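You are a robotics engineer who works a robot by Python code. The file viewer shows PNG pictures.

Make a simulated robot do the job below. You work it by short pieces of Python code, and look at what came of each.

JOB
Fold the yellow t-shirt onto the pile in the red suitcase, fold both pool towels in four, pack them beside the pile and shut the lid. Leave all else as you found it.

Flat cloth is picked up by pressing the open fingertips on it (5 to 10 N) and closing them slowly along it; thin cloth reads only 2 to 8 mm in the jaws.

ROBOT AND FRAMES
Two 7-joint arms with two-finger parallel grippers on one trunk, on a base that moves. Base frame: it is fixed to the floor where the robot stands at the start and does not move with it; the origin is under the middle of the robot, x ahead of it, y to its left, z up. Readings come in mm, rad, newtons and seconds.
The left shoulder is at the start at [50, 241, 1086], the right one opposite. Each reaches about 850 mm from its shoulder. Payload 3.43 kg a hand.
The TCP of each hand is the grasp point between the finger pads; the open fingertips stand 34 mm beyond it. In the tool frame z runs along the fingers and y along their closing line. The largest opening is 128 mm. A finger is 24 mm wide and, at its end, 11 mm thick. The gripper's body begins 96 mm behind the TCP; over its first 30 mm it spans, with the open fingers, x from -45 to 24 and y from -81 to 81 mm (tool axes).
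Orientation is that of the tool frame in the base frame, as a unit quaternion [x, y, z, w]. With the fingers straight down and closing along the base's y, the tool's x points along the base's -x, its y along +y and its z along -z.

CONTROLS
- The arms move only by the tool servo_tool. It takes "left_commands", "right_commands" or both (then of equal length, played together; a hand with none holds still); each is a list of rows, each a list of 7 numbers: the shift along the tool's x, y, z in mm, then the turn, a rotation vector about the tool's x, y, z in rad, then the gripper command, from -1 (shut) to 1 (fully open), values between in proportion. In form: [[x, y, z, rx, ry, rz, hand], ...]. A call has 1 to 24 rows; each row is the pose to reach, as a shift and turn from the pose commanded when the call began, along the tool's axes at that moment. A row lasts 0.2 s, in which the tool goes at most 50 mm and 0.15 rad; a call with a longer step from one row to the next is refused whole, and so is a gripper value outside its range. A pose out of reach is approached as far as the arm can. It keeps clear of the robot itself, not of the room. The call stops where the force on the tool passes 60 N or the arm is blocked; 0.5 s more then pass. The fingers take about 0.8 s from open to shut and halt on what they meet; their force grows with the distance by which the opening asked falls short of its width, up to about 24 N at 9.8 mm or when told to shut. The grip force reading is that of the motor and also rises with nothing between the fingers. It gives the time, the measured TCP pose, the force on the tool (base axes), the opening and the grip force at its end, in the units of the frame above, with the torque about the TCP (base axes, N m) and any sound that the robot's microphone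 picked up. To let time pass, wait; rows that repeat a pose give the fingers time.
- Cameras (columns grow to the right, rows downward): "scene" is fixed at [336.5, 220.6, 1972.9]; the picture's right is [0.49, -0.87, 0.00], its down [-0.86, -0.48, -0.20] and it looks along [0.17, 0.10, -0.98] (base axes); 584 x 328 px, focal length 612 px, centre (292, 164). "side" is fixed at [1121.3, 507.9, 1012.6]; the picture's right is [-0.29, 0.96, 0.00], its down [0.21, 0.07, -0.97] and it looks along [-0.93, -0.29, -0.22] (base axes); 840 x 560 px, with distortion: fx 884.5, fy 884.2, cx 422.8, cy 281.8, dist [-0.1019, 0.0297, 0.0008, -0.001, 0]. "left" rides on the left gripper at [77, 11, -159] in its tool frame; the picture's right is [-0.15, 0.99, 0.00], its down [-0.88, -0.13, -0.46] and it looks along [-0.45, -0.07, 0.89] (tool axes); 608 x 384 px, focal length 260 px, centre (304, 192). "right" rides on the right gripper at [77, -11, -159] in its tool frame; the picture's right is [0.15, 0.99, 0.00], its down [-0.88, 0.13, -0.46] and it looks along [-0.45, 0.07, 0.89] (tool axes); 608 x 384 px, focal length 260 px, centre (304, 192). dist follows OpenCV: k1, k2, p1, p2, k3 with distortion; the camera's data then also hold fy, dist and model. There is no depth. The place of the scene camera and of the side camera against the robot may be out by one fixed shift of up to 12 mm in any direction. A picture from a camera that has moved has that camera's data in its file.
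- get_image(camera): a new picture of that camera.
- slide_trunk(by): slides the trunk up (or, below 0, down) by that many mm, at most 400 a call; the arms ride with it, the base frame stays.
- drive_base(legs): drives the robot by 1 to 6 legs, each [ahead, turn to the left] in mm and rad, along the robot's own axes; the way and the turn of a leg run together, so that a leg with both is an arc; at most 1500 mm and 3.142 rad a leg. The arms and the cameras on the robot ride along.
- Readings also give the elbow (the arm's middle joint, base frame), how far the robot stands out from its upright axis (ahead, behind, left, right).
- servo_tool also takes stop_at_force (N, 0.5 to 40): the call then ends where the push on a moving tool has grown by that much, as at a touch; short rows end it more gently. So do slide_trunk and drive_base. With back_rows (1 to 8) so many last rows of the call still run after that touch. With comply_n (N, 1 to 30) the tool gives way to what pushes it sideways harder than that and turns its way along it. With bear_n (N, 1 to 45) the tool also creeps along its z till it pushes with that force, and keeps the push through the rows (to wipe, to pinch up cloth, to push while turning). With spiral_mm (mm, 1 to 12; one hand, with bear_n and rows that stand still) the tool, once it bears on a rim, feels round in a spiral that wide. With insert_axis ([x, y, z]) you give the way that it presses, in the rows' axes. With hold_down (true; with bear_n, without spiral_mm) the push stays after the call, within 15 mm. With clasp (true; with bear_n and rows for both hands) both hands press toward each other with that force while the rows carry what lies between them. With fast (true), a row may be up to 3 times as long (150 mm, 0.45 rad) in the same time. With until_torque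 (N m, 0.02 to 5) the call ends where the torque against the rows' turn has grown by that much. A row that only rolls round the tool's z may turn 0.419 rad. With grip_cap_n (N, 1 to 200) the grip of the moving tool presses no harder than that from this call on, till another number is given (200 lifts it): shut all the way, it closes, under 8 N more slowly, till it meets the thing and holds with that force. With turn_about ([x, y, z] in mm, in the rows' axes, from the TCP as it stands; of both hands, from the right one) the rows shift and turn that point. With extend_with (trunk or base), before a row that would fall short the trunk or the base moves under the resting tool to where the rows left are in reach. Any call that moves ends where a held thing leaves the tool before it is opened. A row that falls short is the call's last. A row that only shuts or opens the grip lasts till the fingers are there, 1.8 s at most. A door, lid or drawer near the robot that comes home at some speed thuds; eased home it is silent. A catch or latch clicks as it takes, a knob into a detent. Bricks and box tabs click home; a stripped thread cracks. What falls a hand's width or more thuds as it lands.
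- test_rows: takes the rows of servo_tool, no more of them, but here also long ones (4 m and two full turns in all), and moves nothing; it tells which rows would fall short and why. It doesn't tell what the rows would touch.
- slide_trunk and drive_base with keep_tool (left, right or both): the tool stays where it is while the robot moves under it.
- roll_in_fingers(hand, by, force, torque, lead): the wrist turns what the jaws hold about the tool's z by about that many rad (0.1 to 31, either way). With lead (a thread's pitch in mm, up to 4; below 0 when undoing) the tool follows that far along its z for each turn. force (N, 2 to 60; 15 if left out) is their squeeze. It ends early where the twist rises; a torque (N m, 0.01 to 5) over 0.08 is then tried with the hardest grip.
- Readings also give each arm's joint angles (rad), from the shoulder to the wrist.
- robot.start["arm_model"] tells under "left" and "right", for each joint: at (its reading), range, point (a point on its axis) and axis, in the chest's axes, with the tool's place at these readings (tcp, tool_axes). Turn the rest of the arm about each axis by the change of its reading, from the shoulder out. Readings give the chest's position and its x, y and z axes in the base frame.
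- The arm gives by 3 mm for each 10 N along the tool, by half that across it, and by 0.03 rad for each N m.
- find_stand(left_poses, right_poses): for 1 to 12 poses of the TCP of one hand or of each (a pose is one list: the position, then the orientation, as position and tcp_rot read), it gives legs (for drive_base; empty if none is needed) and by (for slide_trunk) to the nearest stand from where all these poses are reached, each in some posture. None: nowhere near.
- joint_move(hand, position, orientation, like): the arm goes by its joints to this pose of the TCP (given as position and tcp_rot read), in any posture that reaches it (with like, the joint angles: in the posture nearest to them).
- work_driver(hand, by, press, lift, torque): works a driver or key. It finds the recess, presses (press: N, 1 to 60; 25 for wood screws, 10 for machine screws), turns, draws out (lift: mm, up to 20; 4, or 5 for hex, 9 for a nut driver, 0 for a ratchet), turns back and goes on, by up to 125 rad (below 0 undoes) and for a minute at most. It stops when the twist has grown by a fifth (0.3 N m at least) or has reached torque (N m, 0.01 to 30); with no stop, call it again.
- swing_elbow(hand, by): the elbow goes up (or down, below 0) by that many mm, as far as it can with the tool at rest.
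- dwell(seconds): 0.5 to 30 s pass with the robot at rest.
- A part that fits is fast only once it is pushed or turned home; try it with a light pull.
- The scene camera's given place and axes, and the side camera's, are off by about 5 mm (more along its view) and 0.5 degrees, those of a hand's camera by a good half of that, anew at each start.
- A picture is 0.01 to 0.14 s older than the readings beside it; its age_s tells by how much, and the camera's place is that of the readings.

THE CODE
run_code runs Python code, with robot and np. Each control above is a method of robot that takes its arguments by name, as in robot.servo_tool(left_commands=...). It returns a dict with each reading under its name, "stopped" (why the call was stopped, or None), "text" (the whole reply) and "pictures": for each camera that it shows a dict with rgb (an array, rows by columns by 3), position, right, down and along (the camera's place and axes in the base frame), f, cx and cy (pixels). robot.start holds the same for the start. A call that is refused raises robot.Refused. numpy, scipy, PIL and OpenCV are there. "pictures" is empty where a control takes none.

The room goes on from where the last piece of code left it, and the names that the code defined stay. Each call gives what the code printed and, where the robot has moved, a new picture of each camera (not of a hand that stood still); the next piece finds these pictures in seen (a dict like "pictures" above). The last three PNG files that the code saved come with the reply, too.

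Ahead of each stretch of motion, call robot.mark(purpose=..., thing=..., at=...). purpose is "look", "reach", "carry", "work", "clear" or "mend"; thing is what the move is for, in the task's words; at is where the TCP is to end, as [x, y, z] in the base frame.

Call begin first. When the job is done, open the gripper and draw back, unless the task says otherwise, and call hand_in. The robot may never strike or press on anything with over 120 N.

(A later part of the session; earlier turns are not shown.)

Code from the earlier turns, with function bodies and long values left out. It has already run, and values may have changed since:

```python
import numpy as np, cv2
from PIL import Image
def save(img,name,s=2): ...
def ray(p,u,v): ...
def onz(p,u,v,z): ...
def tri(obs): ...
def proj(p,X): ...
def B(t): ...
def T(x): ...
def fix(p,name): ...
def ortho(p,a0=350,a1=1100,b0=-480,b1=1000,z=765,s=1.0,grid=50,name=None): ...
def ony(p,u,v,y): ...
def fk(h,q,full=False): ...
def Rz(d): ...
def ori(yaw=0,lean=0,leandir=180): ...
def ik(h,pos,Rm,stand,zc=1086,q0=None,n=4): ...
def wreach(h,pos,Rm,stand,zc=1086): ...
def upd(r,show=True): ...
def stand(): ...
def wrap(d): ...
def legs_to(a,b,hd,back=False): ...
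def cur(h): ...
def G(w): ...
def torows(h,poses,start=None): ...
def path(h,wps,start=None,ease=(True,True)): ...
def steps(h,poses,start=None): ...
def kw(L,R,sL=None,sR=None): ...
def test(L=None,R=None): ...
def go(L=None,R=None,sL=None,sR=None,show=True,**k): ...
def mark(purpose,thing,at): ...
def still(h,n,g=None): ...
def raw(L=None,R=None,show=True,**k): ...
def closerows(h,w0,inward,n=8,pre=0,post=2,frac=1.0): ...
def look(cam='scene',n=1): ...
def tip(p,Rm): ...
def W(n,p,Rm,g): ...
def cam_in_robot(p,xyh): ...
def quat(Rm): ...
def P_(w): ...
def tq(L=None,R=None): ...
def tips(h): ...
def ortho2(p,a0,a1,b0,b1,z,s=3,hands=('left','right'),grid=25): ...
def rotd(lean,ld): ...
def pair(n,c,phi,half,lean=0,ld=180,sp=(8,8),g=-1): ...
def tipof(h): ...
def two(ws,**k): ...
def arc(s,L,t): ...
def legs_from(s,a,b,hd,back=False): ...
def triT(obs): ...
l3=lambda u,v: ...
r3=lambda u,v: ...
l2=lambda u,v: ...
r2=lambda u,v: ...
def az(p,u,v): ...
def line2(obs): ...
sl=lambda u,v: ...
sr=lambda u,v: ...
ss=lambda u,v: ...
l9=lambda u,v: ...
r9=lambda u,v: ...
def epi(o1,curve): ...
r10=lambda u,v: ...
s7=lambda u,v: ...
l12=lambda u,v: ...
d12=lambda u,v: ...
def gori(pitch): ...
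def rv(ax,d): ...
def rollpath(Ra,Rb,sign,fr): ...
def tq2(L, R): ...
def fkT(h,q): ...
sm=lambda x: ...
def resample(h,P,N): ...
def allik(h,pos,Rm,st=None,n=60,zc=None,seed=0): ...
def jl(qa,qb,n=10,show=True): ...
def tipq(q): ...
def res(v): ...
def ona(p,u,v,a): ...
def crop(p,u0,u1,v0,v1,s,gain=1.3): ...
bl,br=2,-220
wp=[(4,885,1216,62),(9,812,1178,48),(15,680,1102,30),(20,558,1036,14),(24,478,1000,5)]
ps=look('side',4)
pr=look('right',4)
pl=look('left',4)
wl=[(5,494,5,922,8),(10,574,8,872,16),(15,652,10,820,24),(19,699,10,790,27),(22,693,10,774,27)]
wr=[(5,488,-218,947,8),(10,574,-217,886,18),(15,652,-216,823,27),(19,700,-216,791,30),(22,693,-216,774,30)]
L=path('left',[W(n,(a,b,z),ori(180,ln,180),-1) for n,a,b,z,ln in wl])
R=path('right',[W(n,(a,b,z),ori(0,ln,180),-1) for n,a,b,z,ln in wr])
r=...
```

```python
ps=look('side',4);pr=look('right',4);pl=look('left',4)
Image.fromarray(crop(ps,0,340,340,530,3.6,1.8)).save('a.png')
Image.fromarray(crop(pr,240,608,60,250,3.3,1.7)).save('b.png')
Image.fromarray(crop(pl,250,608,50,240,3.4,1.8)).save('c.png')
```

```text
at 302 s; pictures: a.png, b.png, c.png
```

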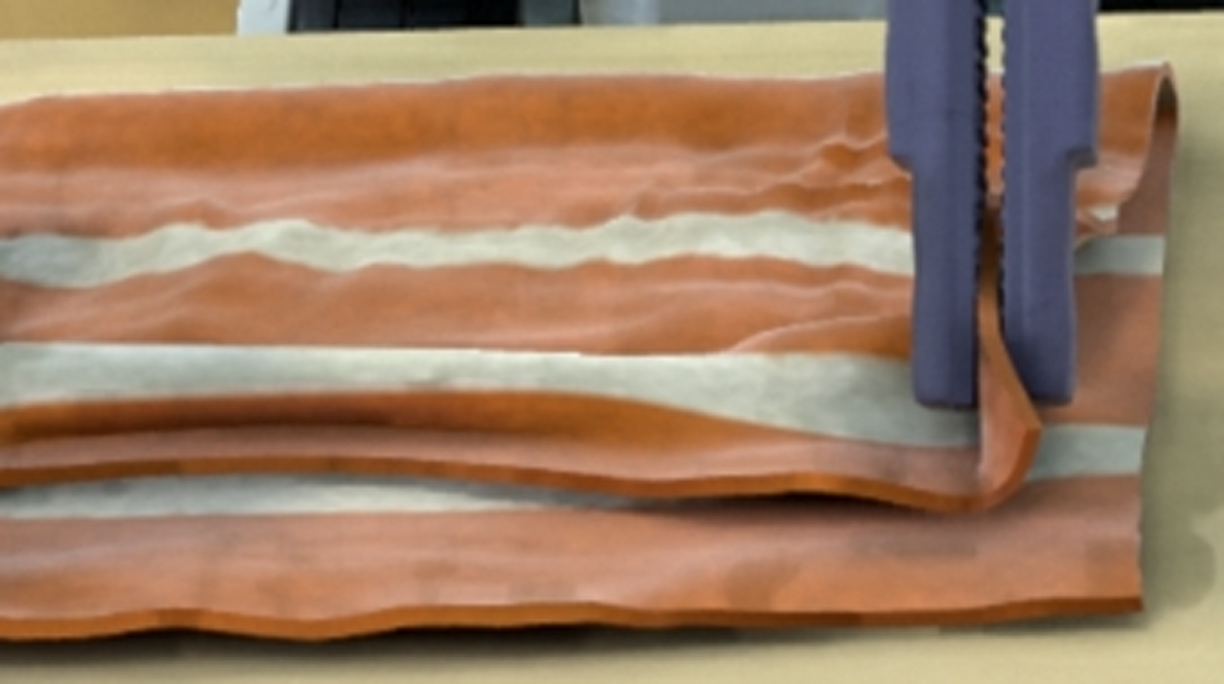

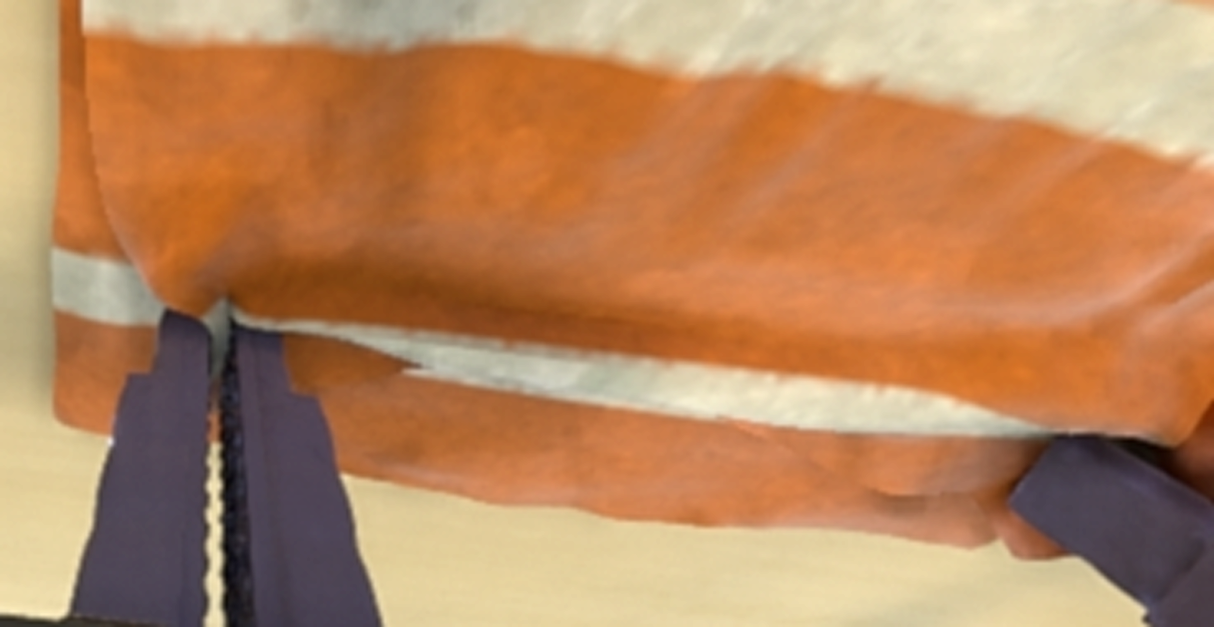

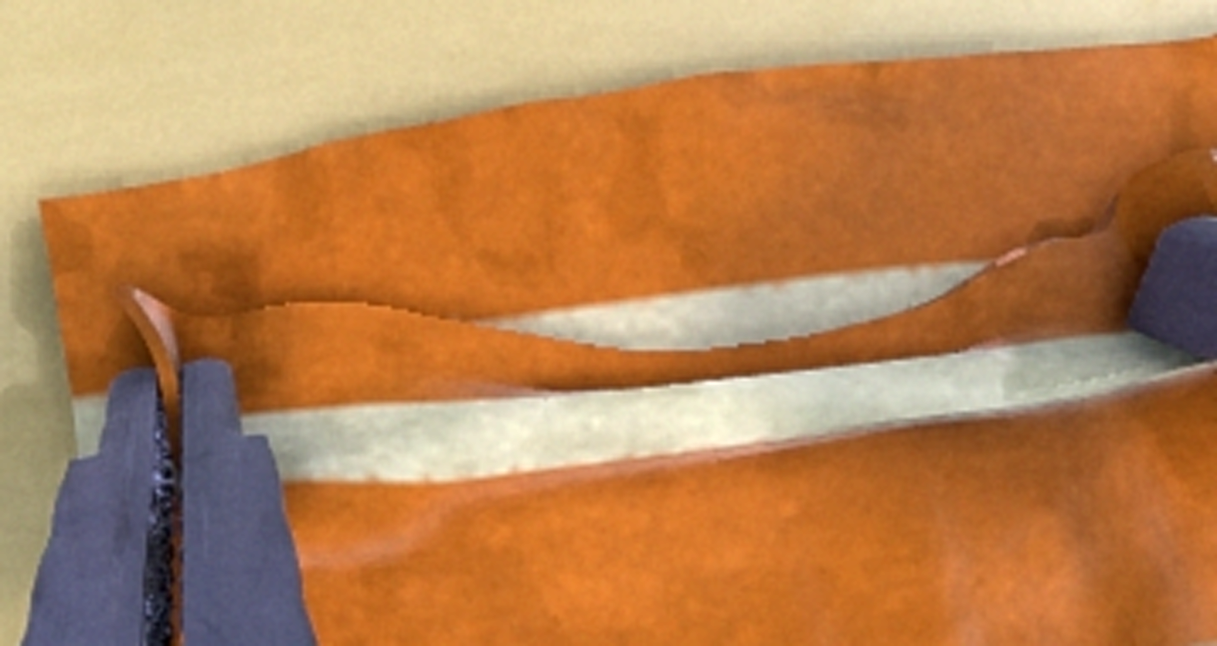

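```python
wl=[(3,700,11,799,33),(7,729,12,803,38),(10,722,12,786,33),(13,710,12,773,25)]
wr=[(3,700,-216,799,35),(7,728,-216,803,40),(10,721,-216,786,35),(13,709,-216,773,27)]
L=path('left',[W(n,(a,b,z),ori(180,ln,180),-1) for n,a,b,z,ln in wl])
R=path('right',[W(n,(a,b,z),ori(0,ln,180),-1) for n,a,b,z,ln in wr])
r=test(L,R)
if 'every row is in reach' in r['text']:
    mark('work','orange pool towel',(695,-102,804))
    r=go(L,R);print(tipof('left'),tipof('right'))
    pc=look('scene',2);im=ortho2(pc,420,850,-340,120,768,2.2,grid=50);Image.fromarray(im).save('o.png')
    ps=look('side',3);Image.fromarray(crop(ps,0,340,340,530,3.6,1.8)).save('a.png')
```

```text
left 13 max step (np.float64(13.3), 0.05)
right 13 max step (np.float64(12.8), 0.05)
every row is in reach
t=304.7 stopped=None
 left: T[695.9  11.8 803.8] w=3.6 gf=8.0 F=[ 1.6 -3.   3. ] q=[ 1.89  0.47 -2.19  1.89  1.21 -0.99 -1.57]
 right: T[ 693.8 -215.7  803.2] w=4.4 gf=22.1 F=[2.4 1.7 1.9] q=[ 1.61  0.54 -1.86  1.91  1.02 -1.24  1.52]
 | left joints allow a turn about the tool's z of: [1.571, -5.934] | right joints allow a turn about the tool's z of: [2.793, -4.712] | stops so far: 1
[710.2795581   11.94517568 772.97653154] [ 709.24774353 -215.72428434  772.8951343 ]
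at 305 s; pictures: scene, right, left, side, o.png, a.png
```

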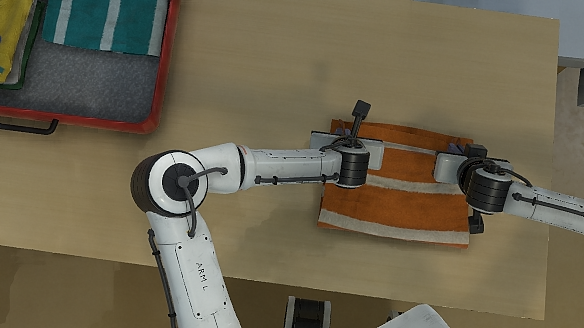

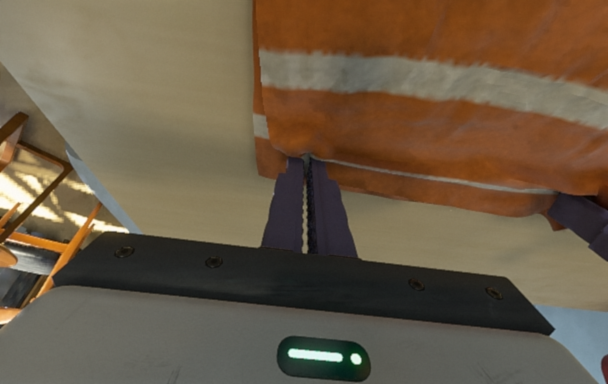

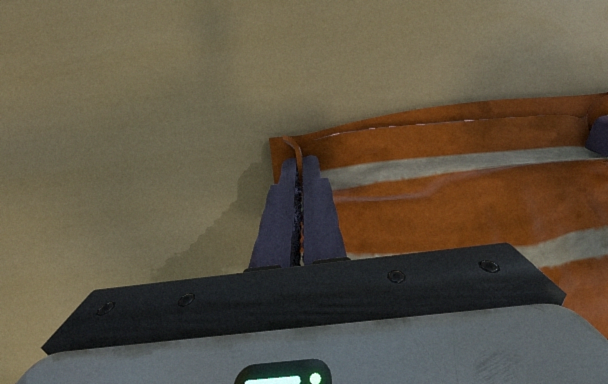

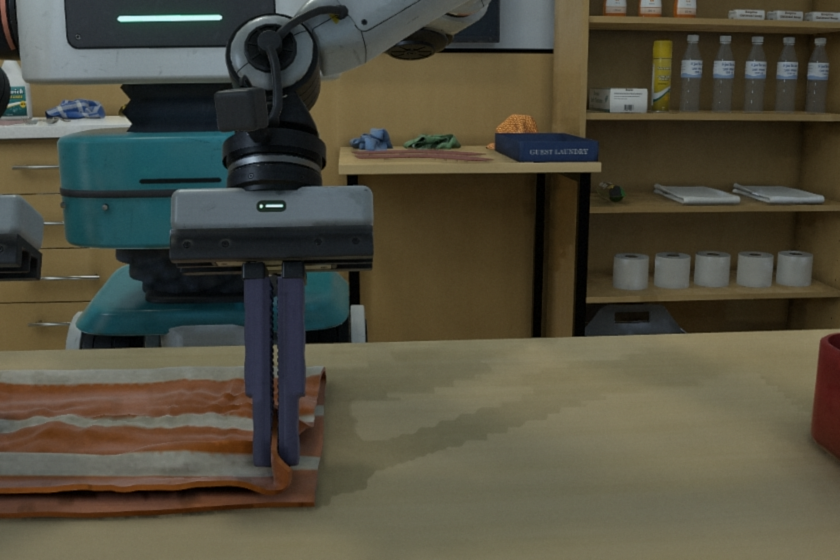

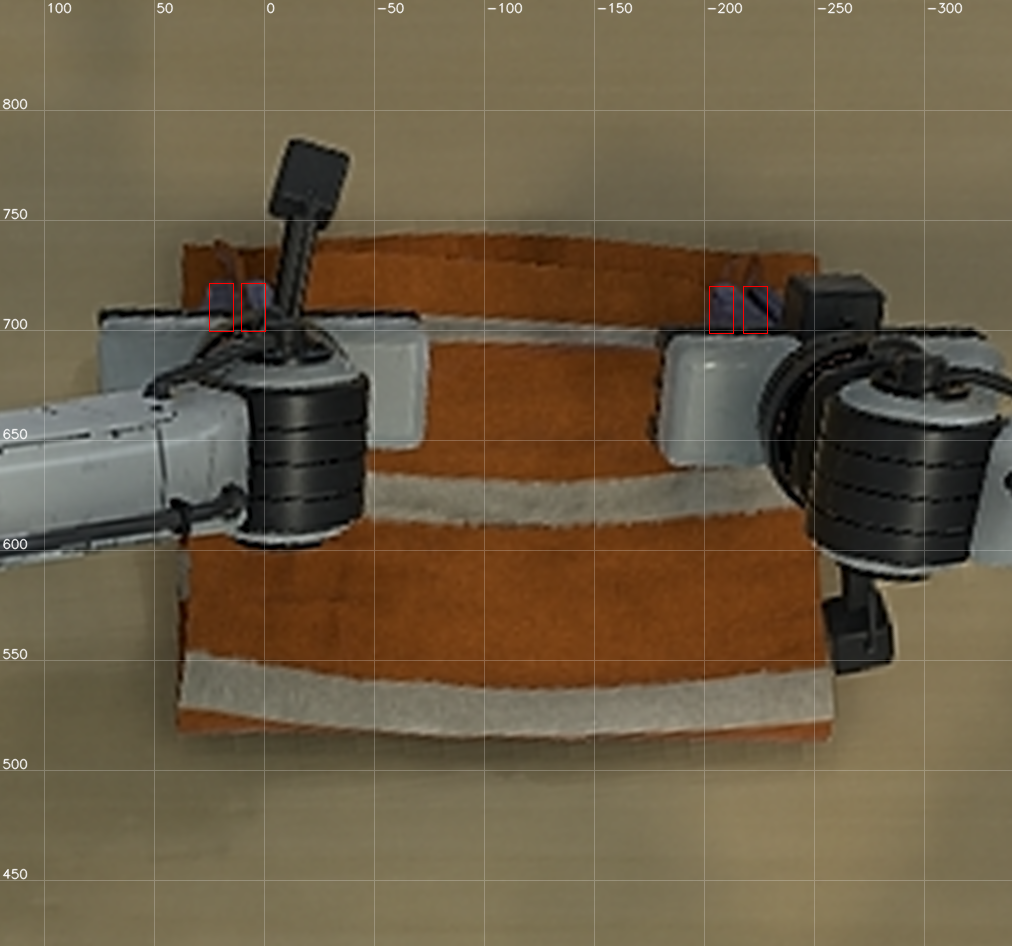

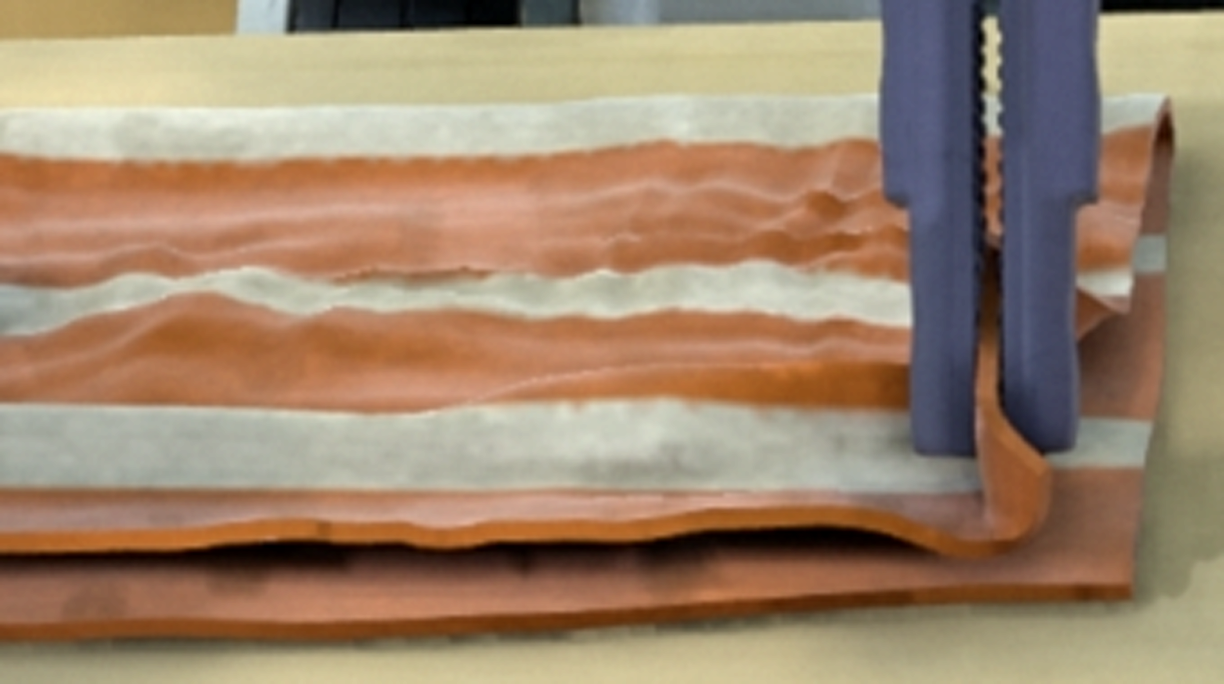

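```python
L=path('left',[W(4,(710,17,773),ori(180,25,180),G(24)),W(8,(711,34,775),ori(180,24,180),G(28)),W(11,(712,42,806),ori(180,20,180),G(34))],ease=(True,False))
R=path('right',[W(4,(709,-219,773),ori(0,27,180),G(24)),W(8,(709,-238,776),ori(0,26,180),G(28)),W(11,(706,-248,808),ori(0,22,180),G(34))],ease=(True,False))
L+=path('left',[W(3,(716,25,850),ori(180,14,180),G(44)),W(12,(722,-108,850),ori(180,2,180),G(52))],start=L[-1][:2],ease=(False,True))
R+=path('right',[W(3,(675,-248,852),ori(0,16,180),G(44)),W(8,(565,-190,860),ori(0,7,180),G(50)),W(12,(534,-108,850),ori(0,3,180),G(52))],start=R[-1][:2],ease=(False,True))
for X,g0 in((L,34),(R,34)):
    for i in range(11,23): X[i]=(X[i][0],X[i][1],G(min(52,g0+(i-10)*3)))
r=test(L,R)
print([round(float(np.linalg.norm(l[0]-r_[0]))) for l,r_ in zip(L,R)]);print([round(x[2],2) for x in L])
if 'every row is in reach' in r['text']:
    mark('clear','orange pool towel',(700,-102,837))
    r=go(L[:11],R[:11])
    mark('reach','orange pool towel',(628,-108,884))
    r=go(L[11:],R[11:]);print(tipof('left'),tipof('right'))
    pc=look('scene',2);im=ortho2(pc,420,850,-340,120,768,2.2,grid=50);Image.fromarray(im).save('o.png')
```

```text
left 23 max step (np.float64(27.2), 0.046)
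right 23 max step (np.float64(32.7), 0.046)
every row is in reach
[228, 229, 230, 233, 236, 241, 252, 264, 275, 283, 290, 285, 278, 269, 255, 242, 230, 218, 207, 198, 192, 189, 189]
[np.float64(-0.94), np.float64(-0.87), np.float64(-0.8), np.float64(-0.72), np.float64(-0.64), np.float64(-0.61), np.float64(-0.59), np.float64(-0.58), np.float64(-0.55), np.float64(-0.51), np.float64(-0.47), -0.42, -0.38, -0.33, -0.28, -0.23, -0.19, -0.19, -0.19, -0.19, -0.19, -0.19, -0.19]
t=308.6 stopped=None
 left: T[700.2  42.2 837.4] w=34.3 gf=0.0 F=[ 0.7 -1.3 -0.4] q=[ 1.96  0.56 -2.15  1.86  1.43 -1.02 -1.82]
 right: T[ 692.9 -248.9  839.2] w=33.6 gf=0.0 F=[-0.2  1.8 -0.9] q=[ 1.71  0.64 -1.83  1.91  1.23 -1.26  1.35]
 | left joints allow a turn about the tool's z of: [1.047, -4.887] | right joints allow a turn about the tool's z of: [1.745, -4.363] | stops so far: 1
t=311.5 stopped=None
 left: T[ 720.8 -108.   882.9] w=52.3 gf=0.1 F=[0.3 0.3 0.2] q=[ 1.86  0.04 -1.95  1.12  1.97 -1.36 -2.16]
 right: T[ 532.6 -107.6  884.5] w=52.3 gf=0.1 F=[-0.6 -1.4  0. ] q=[ 1.79  0.24 -1.67  1.94  1.7  -1.46  1.68]
 | left joints allow a turn about the tool's z of: [0.873, -5.411] | right joints allow a turn about the tool's z of: [1.92, -4.538] | stops so far: 1
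[ 721.81752443 -107.8679357   848.91700139] [ 534.37238485 -107.67354703  850.54709589]
at 311 s; pictures: scene, right, left, side, o.png
```

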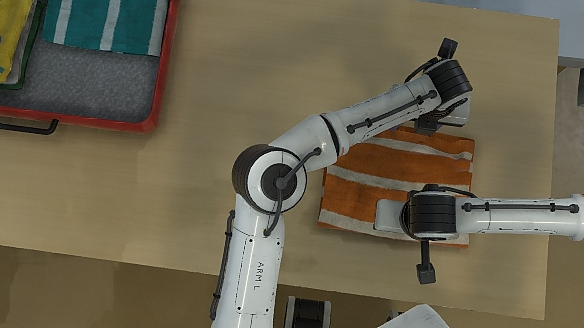

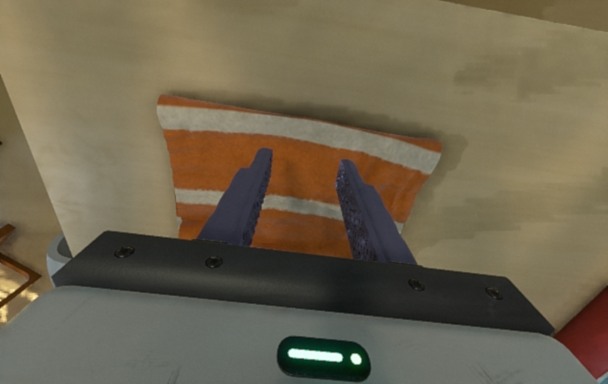

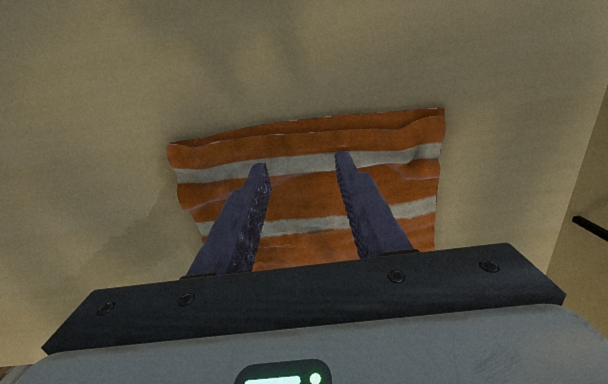

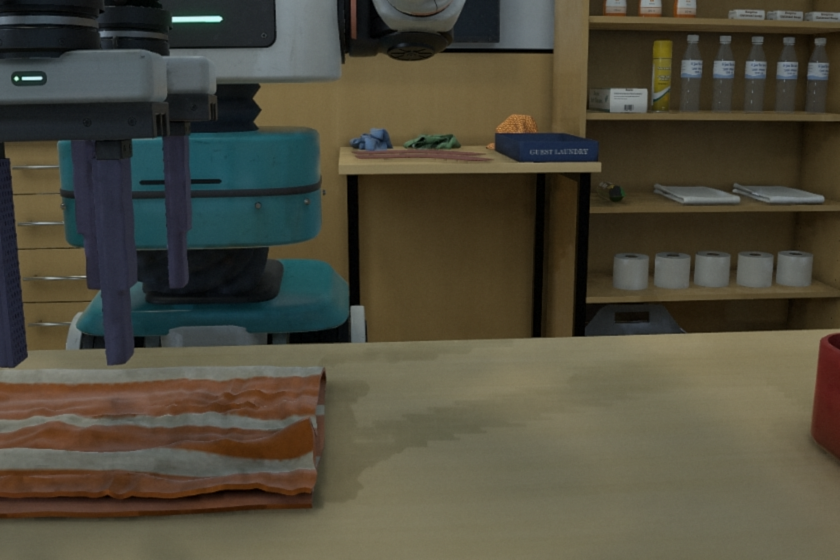

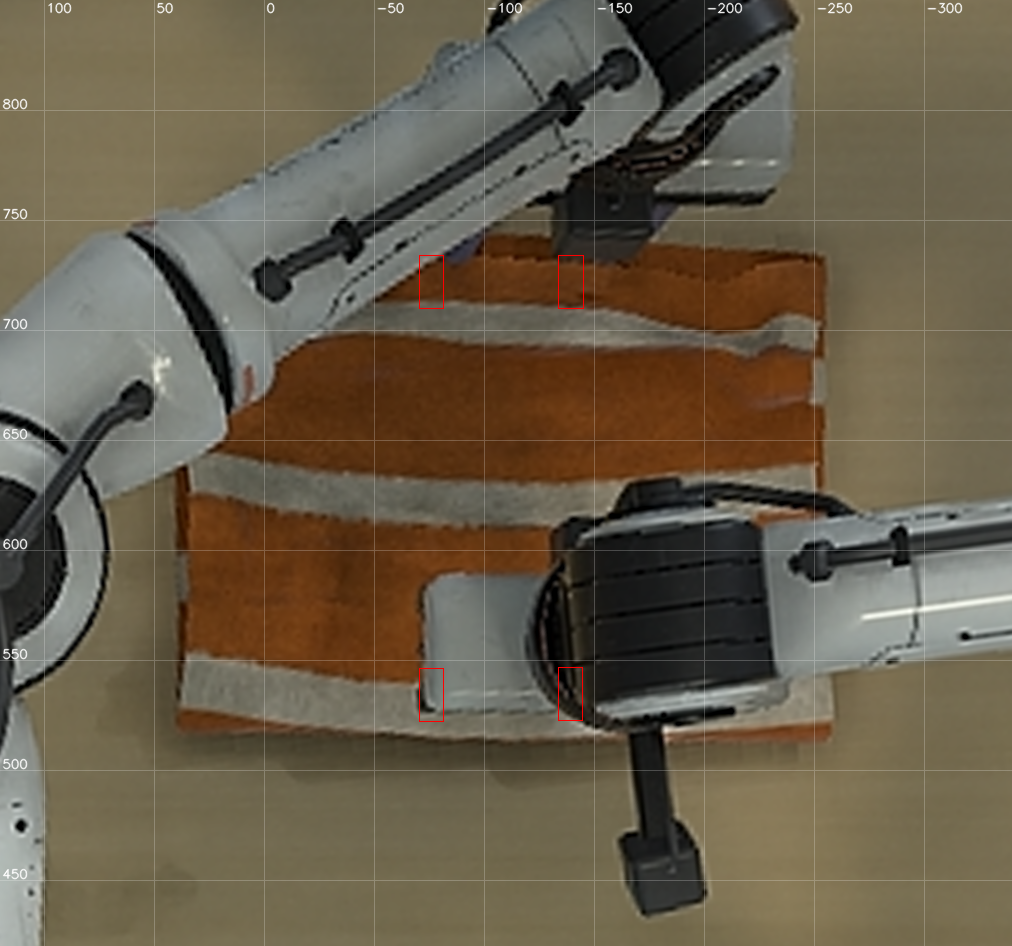

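```python
pl=look('left',3);pr=look('right',3);ps=look('side',3)
a=ortho2(pl,600,800,-290,70,768,3,grid=25);b=ortho2(pr,470,650,-290,70,772,3,grid=25)
Image.fromarray(np.clip(np.vstack([a,b])*1.4,0,255).astype(np.uint8)).save('o.png')
Image.fromarray(crop(ps,0,340,340,530,3.6,1.8)).save('a.png')
```

```text
at 311 s; pictures: o.png, a.png
```

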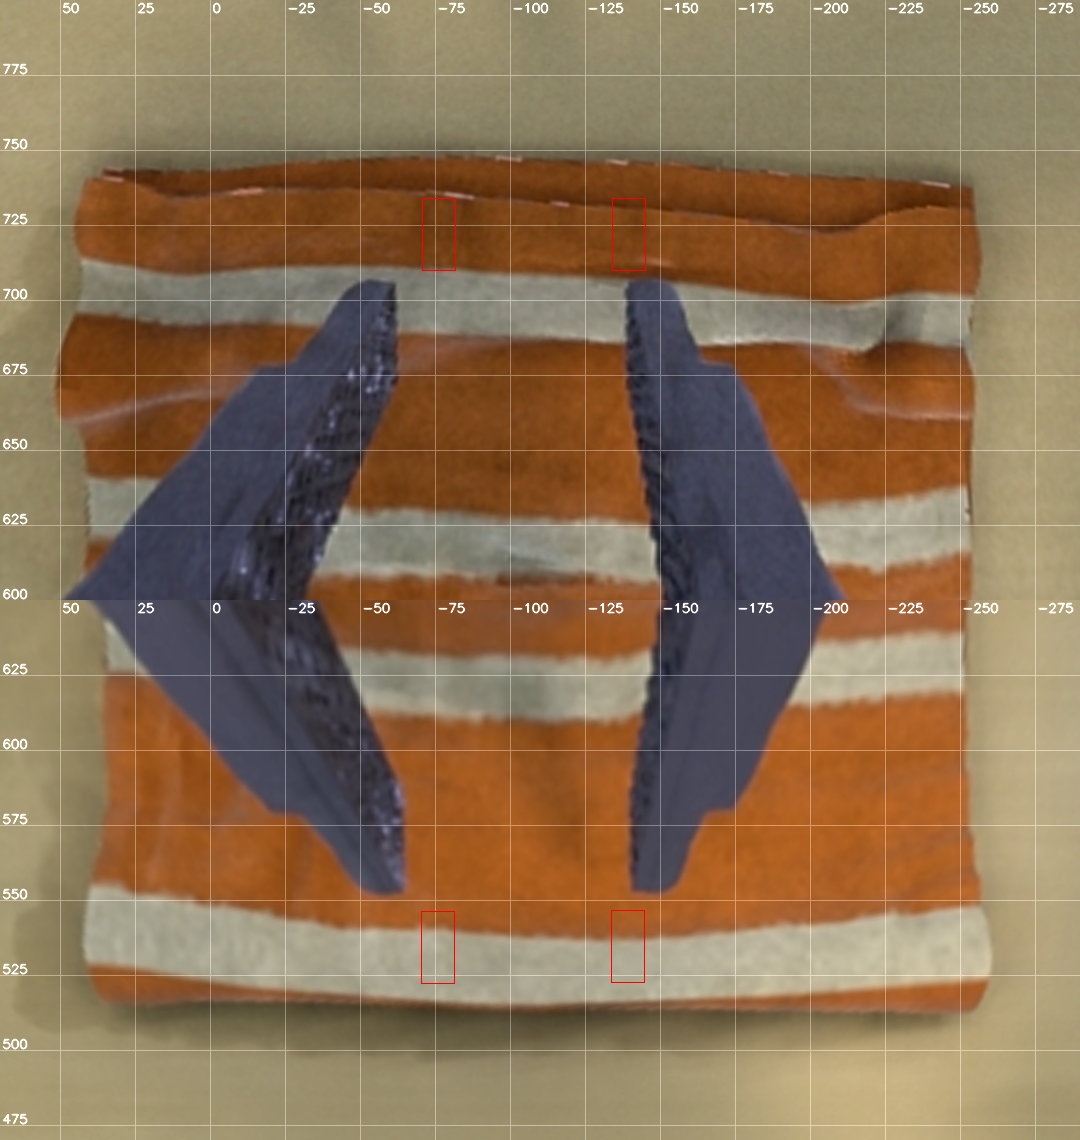

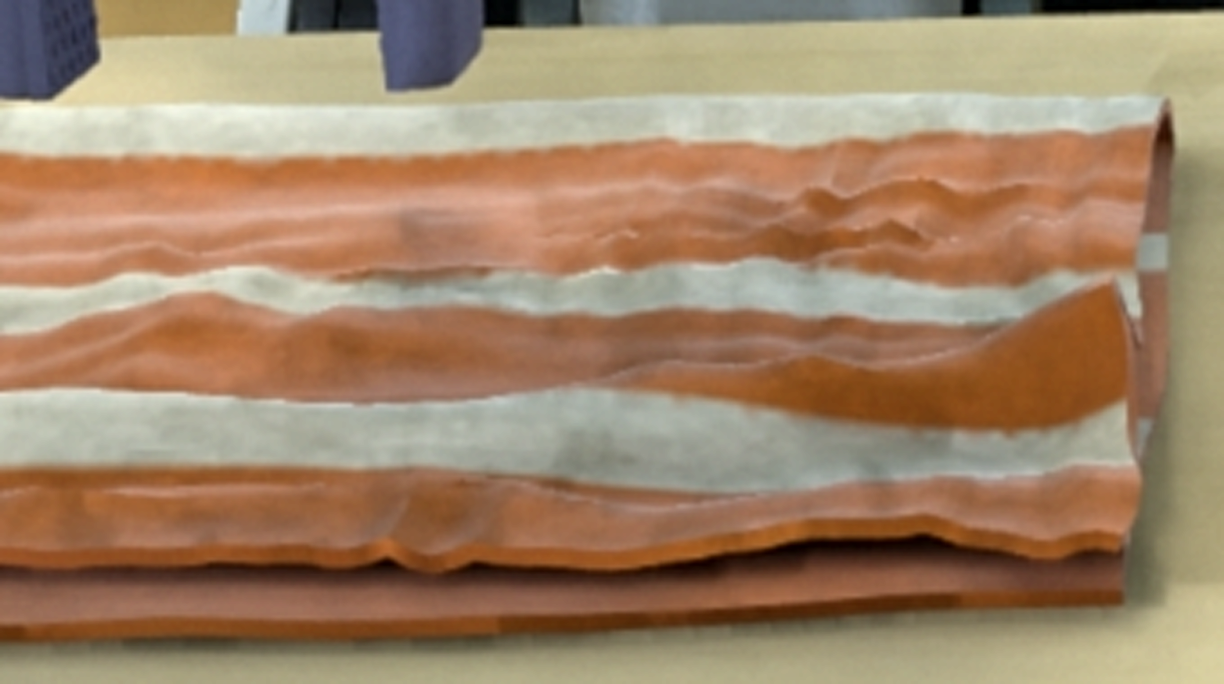

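```python
L=path('left',[W(8,(725,-107,767),ori(180,2,180),G(52))])
R=path('right',[W(8,(558,-107,768),ori(0,1,180),G(126))])
for i in range(8): R[i]=(R[i][0],R[i][1],G(min(126,52+(i+1)*20)))
r=test(L,R)
if 'every row is in reach' in r['text']:
    mark('reach','orange pool towel',(640,-107,801))
    r=go(L,R)
    p,Rm=cur('right');d=Rm.T@np.array([-1,0,0.])
    s=[0,0,0.05,0.17,0.33,0.5,0.67,0.83,0.95,1]
    mark('work','orange pool towel',(522,-107,800))
    r=raw([[0,0,0,0,0,0,G(52)] for _ in s],[[float(d[0]*36*k),float(d[1]*36*k),0,0,0,0,G(126)] for k in s],bear_n=5)
    print(tipof('left'),tipof('right'))
    pc=look('scene',2);im=ortho2(pc,420,850,-340,120,768,2.2,grid=50);Image.fromarray(im).save('o.png')
    ps=look('side',3);Image.fromarray(crop(ps,0,340,340,530,3.6,1.8)).save('a.png')
```

```text
left 8 max step (np.float64(15.3), 0.001)
right 8 max step (np.float64(16.1), 0.007)
every row is in reach
t=313.8 stopped=None
 left: T[ 724.1 -107.5  802. ] w=52.3 gf=0.0 F=[-0.1  0.4 -0.7] q=[ 1.71  0.02 -2.01  1.09  1.88 -1.24 -2.15]
 right: T[ 557.5 -107.2  802.3] w=126.0 gf=0.2 F=[-1.9  0.7  1.3] q=[ 1.63  0.23 -1.78  1.82  1.56 -1.36  1.6 ]
 | left joints allow a turn about the tool's z of: [0.873, -5.411] | right joints allow a turn about the tool's z of: [1.396, -4.538] | stops so far: 1
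t=316.3 stopped=None
 left: T[ 724.1 -107.6  799.8] w=52.2 gf=0.0 F=[-1.5  1.   4.6] q=[ 1.71  0.02 -2.01  1.09  1.88 -1.24 -2.15]
 right: T[ 524.2 -107.   800. ] w=125.8 gf=0.1 F=[5.5 1.2 5.3] q=[ 1.62  0.22 -1.79  1.94  1.52 -1.36  1.72]
 | stops so far: 1
[ 725.24993022 -107.56416339  765.81849711] [ 525.14505009 -106.89469262  766.01257121]
at 316 s; pictures: scene, right, left, side, o.png, a.png
```

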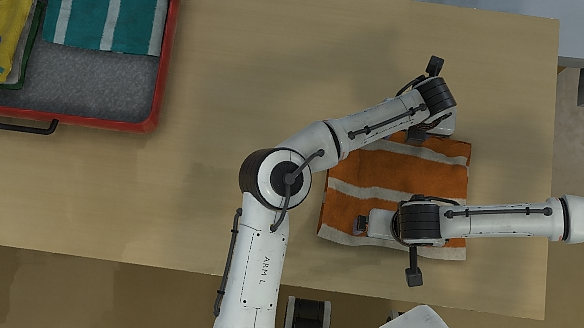

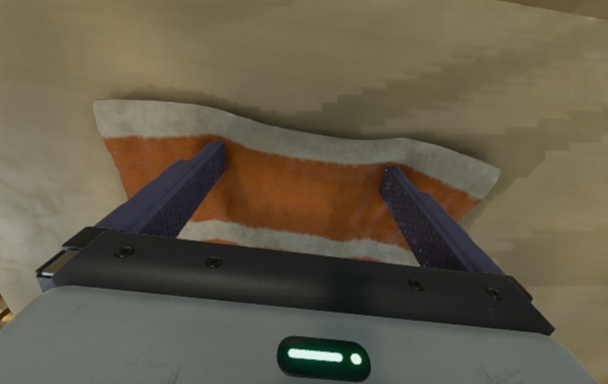

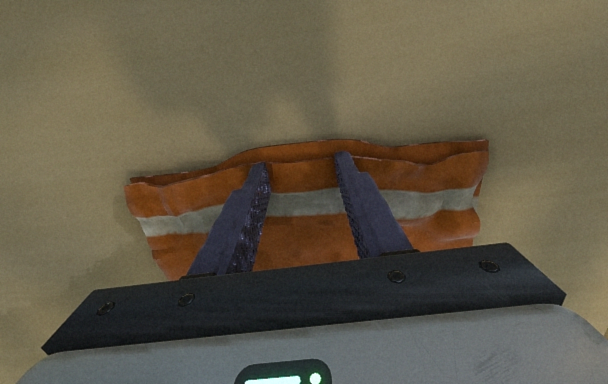

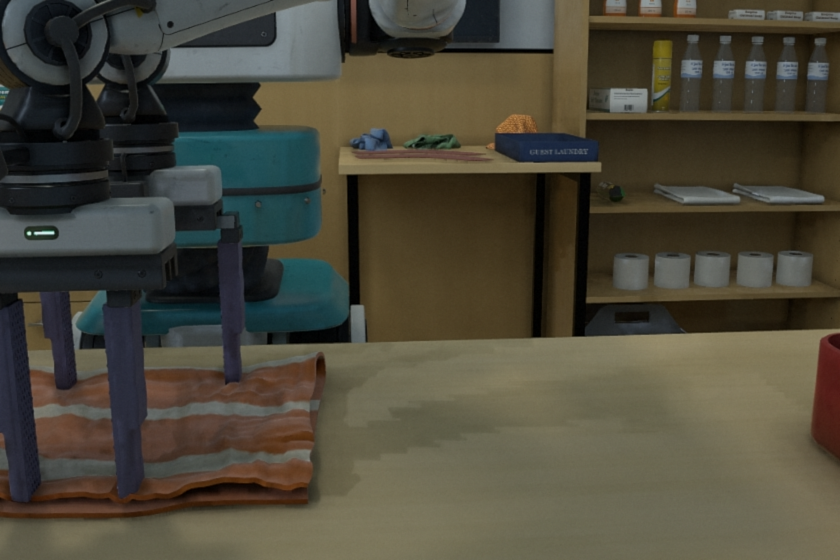

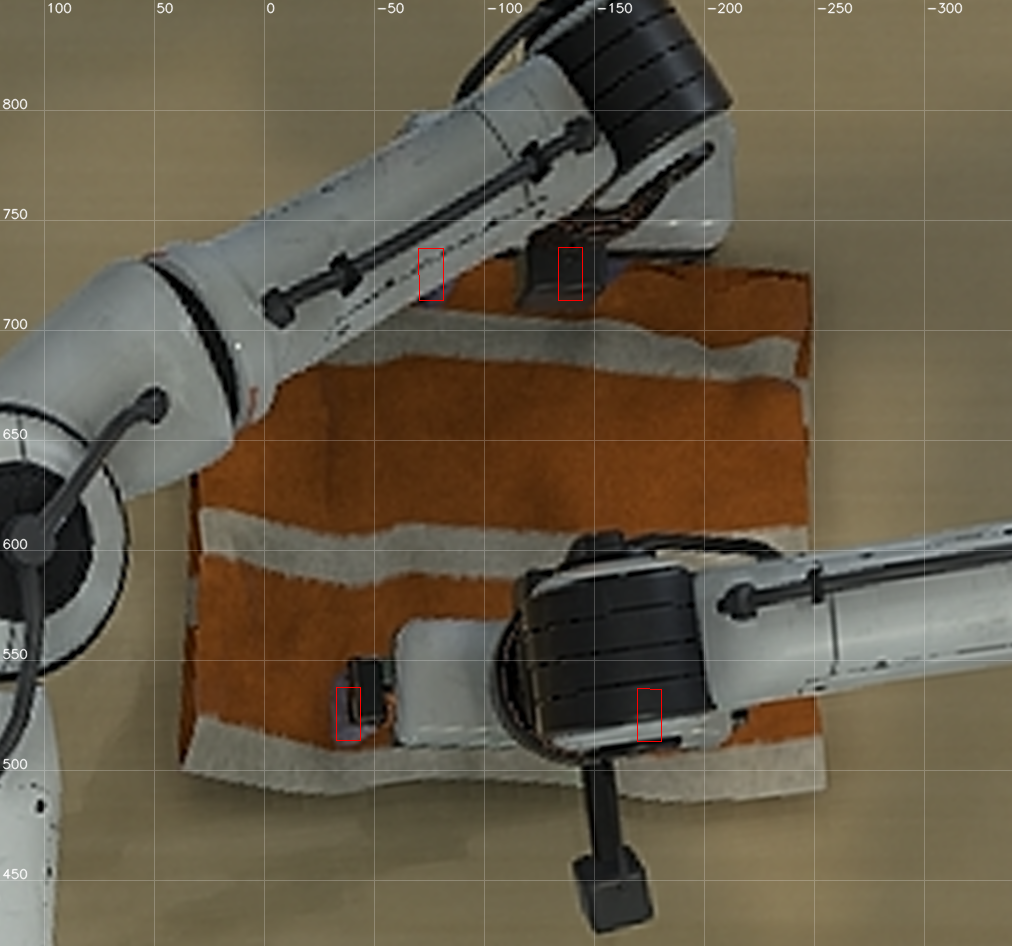

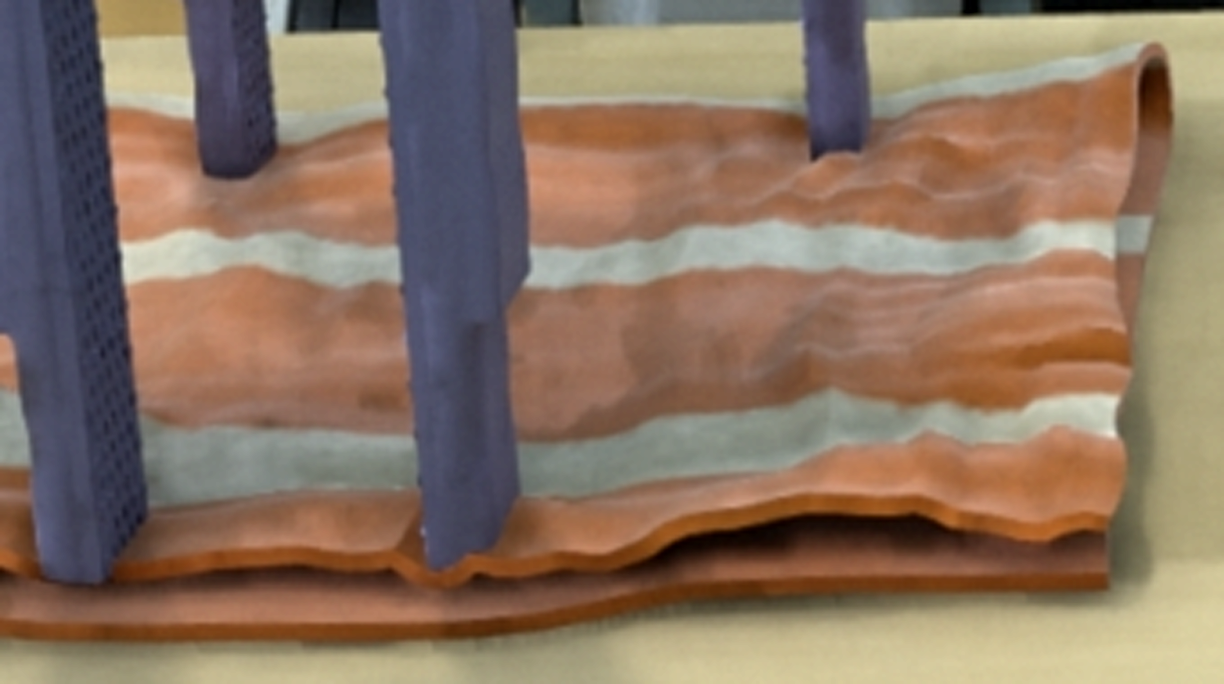

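```python
R=path('right',[W(2,(525,-107,786),ori(0,2,180),G(118)),W(5,(518,-107,790),ori(0,3,180),G(52)),W(8,(517,-107,766),ori(0,3,180),G(52))],ease=(False,False))
mark('reach','orange pool towel',(515,-107,800))
print(steps('right',R))
r=go(None,R)
mark('work','orange pool towel',(620,-107,800))
r=raw(closerows('left',52,None,n=8,pre=3,post=2),closerows('right',52,None,n=8,pre=3,post=2),bear_n=9)
print(tipof('left'),tipof('right'))
ps=look('side',3);Image.fromarray(crop(ps,0,340,340,530,3.6,1.8)).save('a.png')
```

```text
(np.float64(12.7), 0.006)
t=318.3 stopped=None
 left: T[ 724.2 -107.7  800. ] w=52.2 gf=0.0 F=[-1.2  1.   4. ] q=[ 1.71  0.02 -2.01  1.09  1.88 -1.24 -2.15]
 right: T[ 512.7 -107.1  799.7] w=51.6 gf=0.2 F=[ 0.1 -0.1  6.4] q=[ 1.62  0.22 -1.79  1.98  1.49 -1.36  1.77]
 | right joints allow a turn about the tool's z of: [1.222, -4.712] | stops so far: 1
t=323.1 stopped=None
 left: T[ 724.6 -107.4  799.9] w=8.6 gf=19.0 F=[-2.3 -1.1  8.2] q=[ 1.7   0.03 -2.    1.1   1.87 -1.23 -2.14]
 right: T[ 512.5 -106.9  800.5] w=8.4 gf=22.4 F=[ 0.  -0.2  9.7] q=[ 1.62  0.22 -1.79  1.98  1.49 -1.37  1.77]
 | stops so far: 1
[ 726.05205239 -107.67012695  765.92998473] [ 514.02422924 -106.75371485  766.53244346]
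at 323 s; pictures: scene, right, left, side, a.png
```

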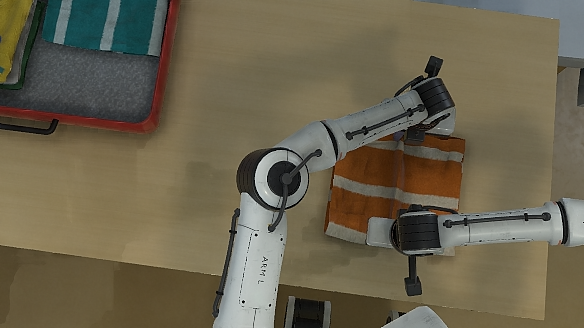

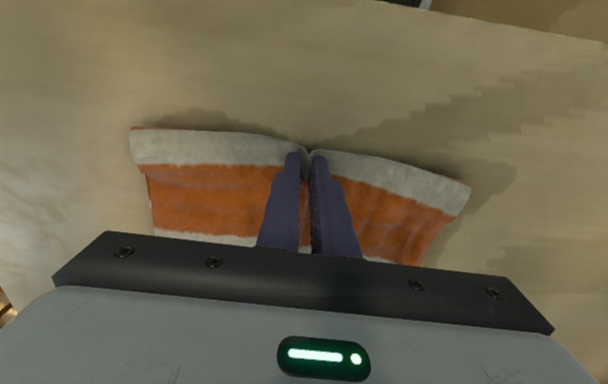

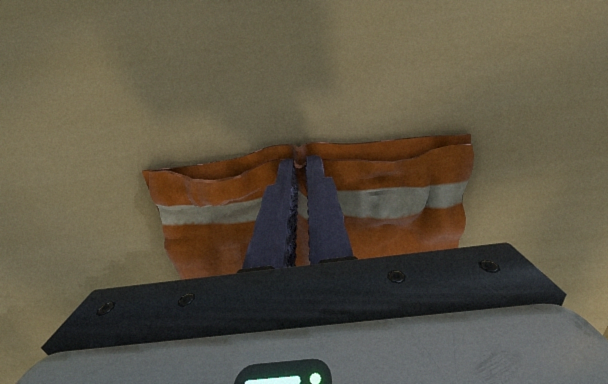

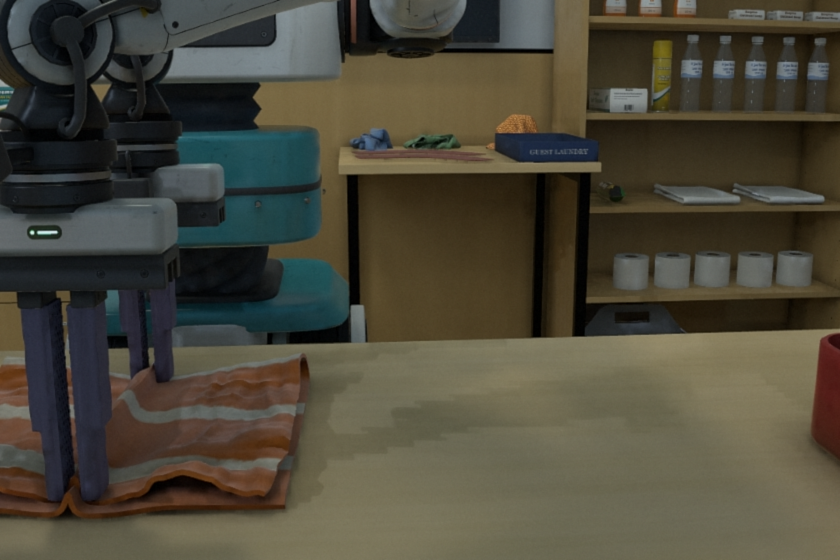

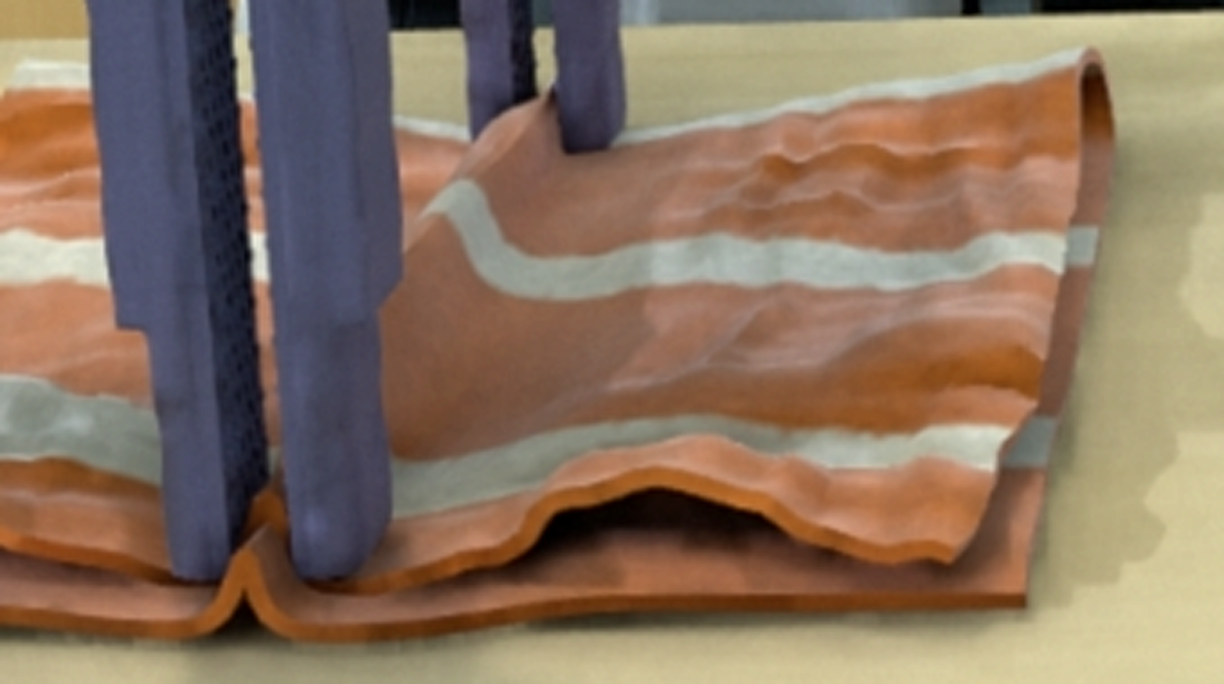

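```python
ws=[pair(7,(620,-107,915),0,106.5,0,180,(-1,3)),pair(14,(625,-107,985),40,106.5,12,180,(3,5)),pair(24,(640,-107,1020),90,106.5,30,180,(5,5))]
L,R=two(ws)
# keep the fingertips a constant distance apart
def fixsep(L,R,d):
    L2,R2=[],[]
    for l,r_ in zip(L,R):
        tl=l[0]+34*l[1][:,2];tr=r_[0]+34*r_[1][:,2];u=tl-tr;n=np.linalg.norm(u);e=(d-n)/2*u/n
        L2.append((l[0]+e,l[1],l[2]));R2.append((r_[0]-e,r_[1],r_[2]))
    return L2,R2
L,R=fixsep(L,R,213)
r=test(L,R)
if 'every row is in reach' in r['text']:
    mark('carry','orange pool towel',(623,-107,1049))
    r=go(L,R);print(tipof('left'),tipof('right'))
```

```text
left 24 max step (np.float64(26.7), 0.157)
right 24 max step (np.float64(26.6), 0.163)
every row is in reach
Traceback (most recent call last):
  File "code113", line 14, in <module>
    r=go(L,R);print(tipof('left'),tipof('right'))
  File "code8", line 42, in go
    r=robot.servo_tool(**kw(L,R,sL,sR),**k)
Refused: row 10 steps farther than a row can; nothing moved
at 323 s; pictures: scene, side
```

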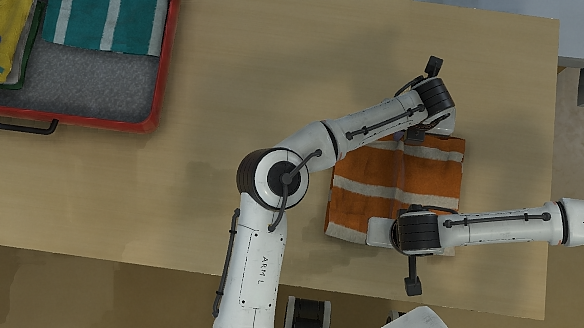

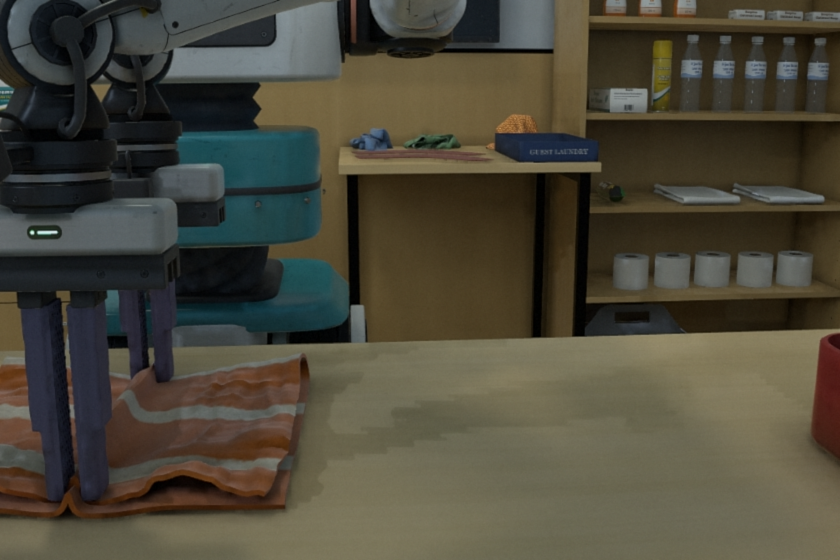

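```python
ws=[pair(8,(620,-107,915),0,106.5,0,180,(-1,3))]
L1,R1=two(ws,ease=(True,False))
ws=[pair(9,(627,-107,985),45,106.5,14,180,(3,5)),pair(18,(640,-107,1020),90,106.5,30,180,(5,5))]
L2=path('left',[w[0] for w in ws],start=L1[-1][:2]);R2=path('right',[w[1] for w in ws],start=R1[-1][:2])
L,R=fixsep(L1+L2,R1+R2,213)
print(steps('left',L),steps('right',R))
print(tq(L[1::2],R[1::2]))
if max(steps('left',L)[1],steps('right',R)[1])<0.148:
    mark('carry','orange pool towel',(623,-107,1049))
    r=go(L[:8],R[:8])
    if min(r['left_width'],r['right_width'])>5:
        r=go(L[8:],R[8:])
    print(tipof('left'),tipof('right'))
```

```text
(np.float64(24.6), 0.141) (np.float64(24.5), 0.142)
every row is in reach
t=325.3 stopped=None
 left: T[ 725.9 -107.2  942.3] w=8.0 gf=17.1 F=[ 0.  -1.  -2.2] q=[ 1.92  0.02 -1.88  1.01  2.01 -1.51 -2.22]
 right: T[ 512.2 -107.4  946.2] w=7.4 gf=20.6 F=[-0.2  1.3 -1.4] q=[ 1.86  0.24 -1.52  1.95  1.83 -1.58  1.71]
 | left joints allow a turn about the tool's z of: [0.698, -5.411] | right joints allow a turn about the tool's z of: [1.92, -4.712] | stops so far: 1
t=329.6 stopped=None
 left: T[ 624.8    2.  1049.6] w=7.5 gf=16.1 F=[-1.3 -2.8  0.1] q=[ 2.53  0.61 -2.04  2.1   1.81 -1.14 -0.23]
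 right: T[ 622.2 -216.  1048.7] w=6.9 gf=18.9 F=[-0.3  2.6  0.2] q=[ 1.92  0.66 -1.35  2.11  1.51 -1.65 -0.14]
 | left joints allow a turn about the tool's z of: [2.793, -3.491] | right joints allow a turn about the tool's z of: [3.142, -2.793] | stops so far: 1
[ 6.41709300e+02 -9.27658363e-01  1.02023750e+03] [ 639.24618739 -212.98440859 1019.45260339]
at 330 s; pictures: scene, right, left, side
```

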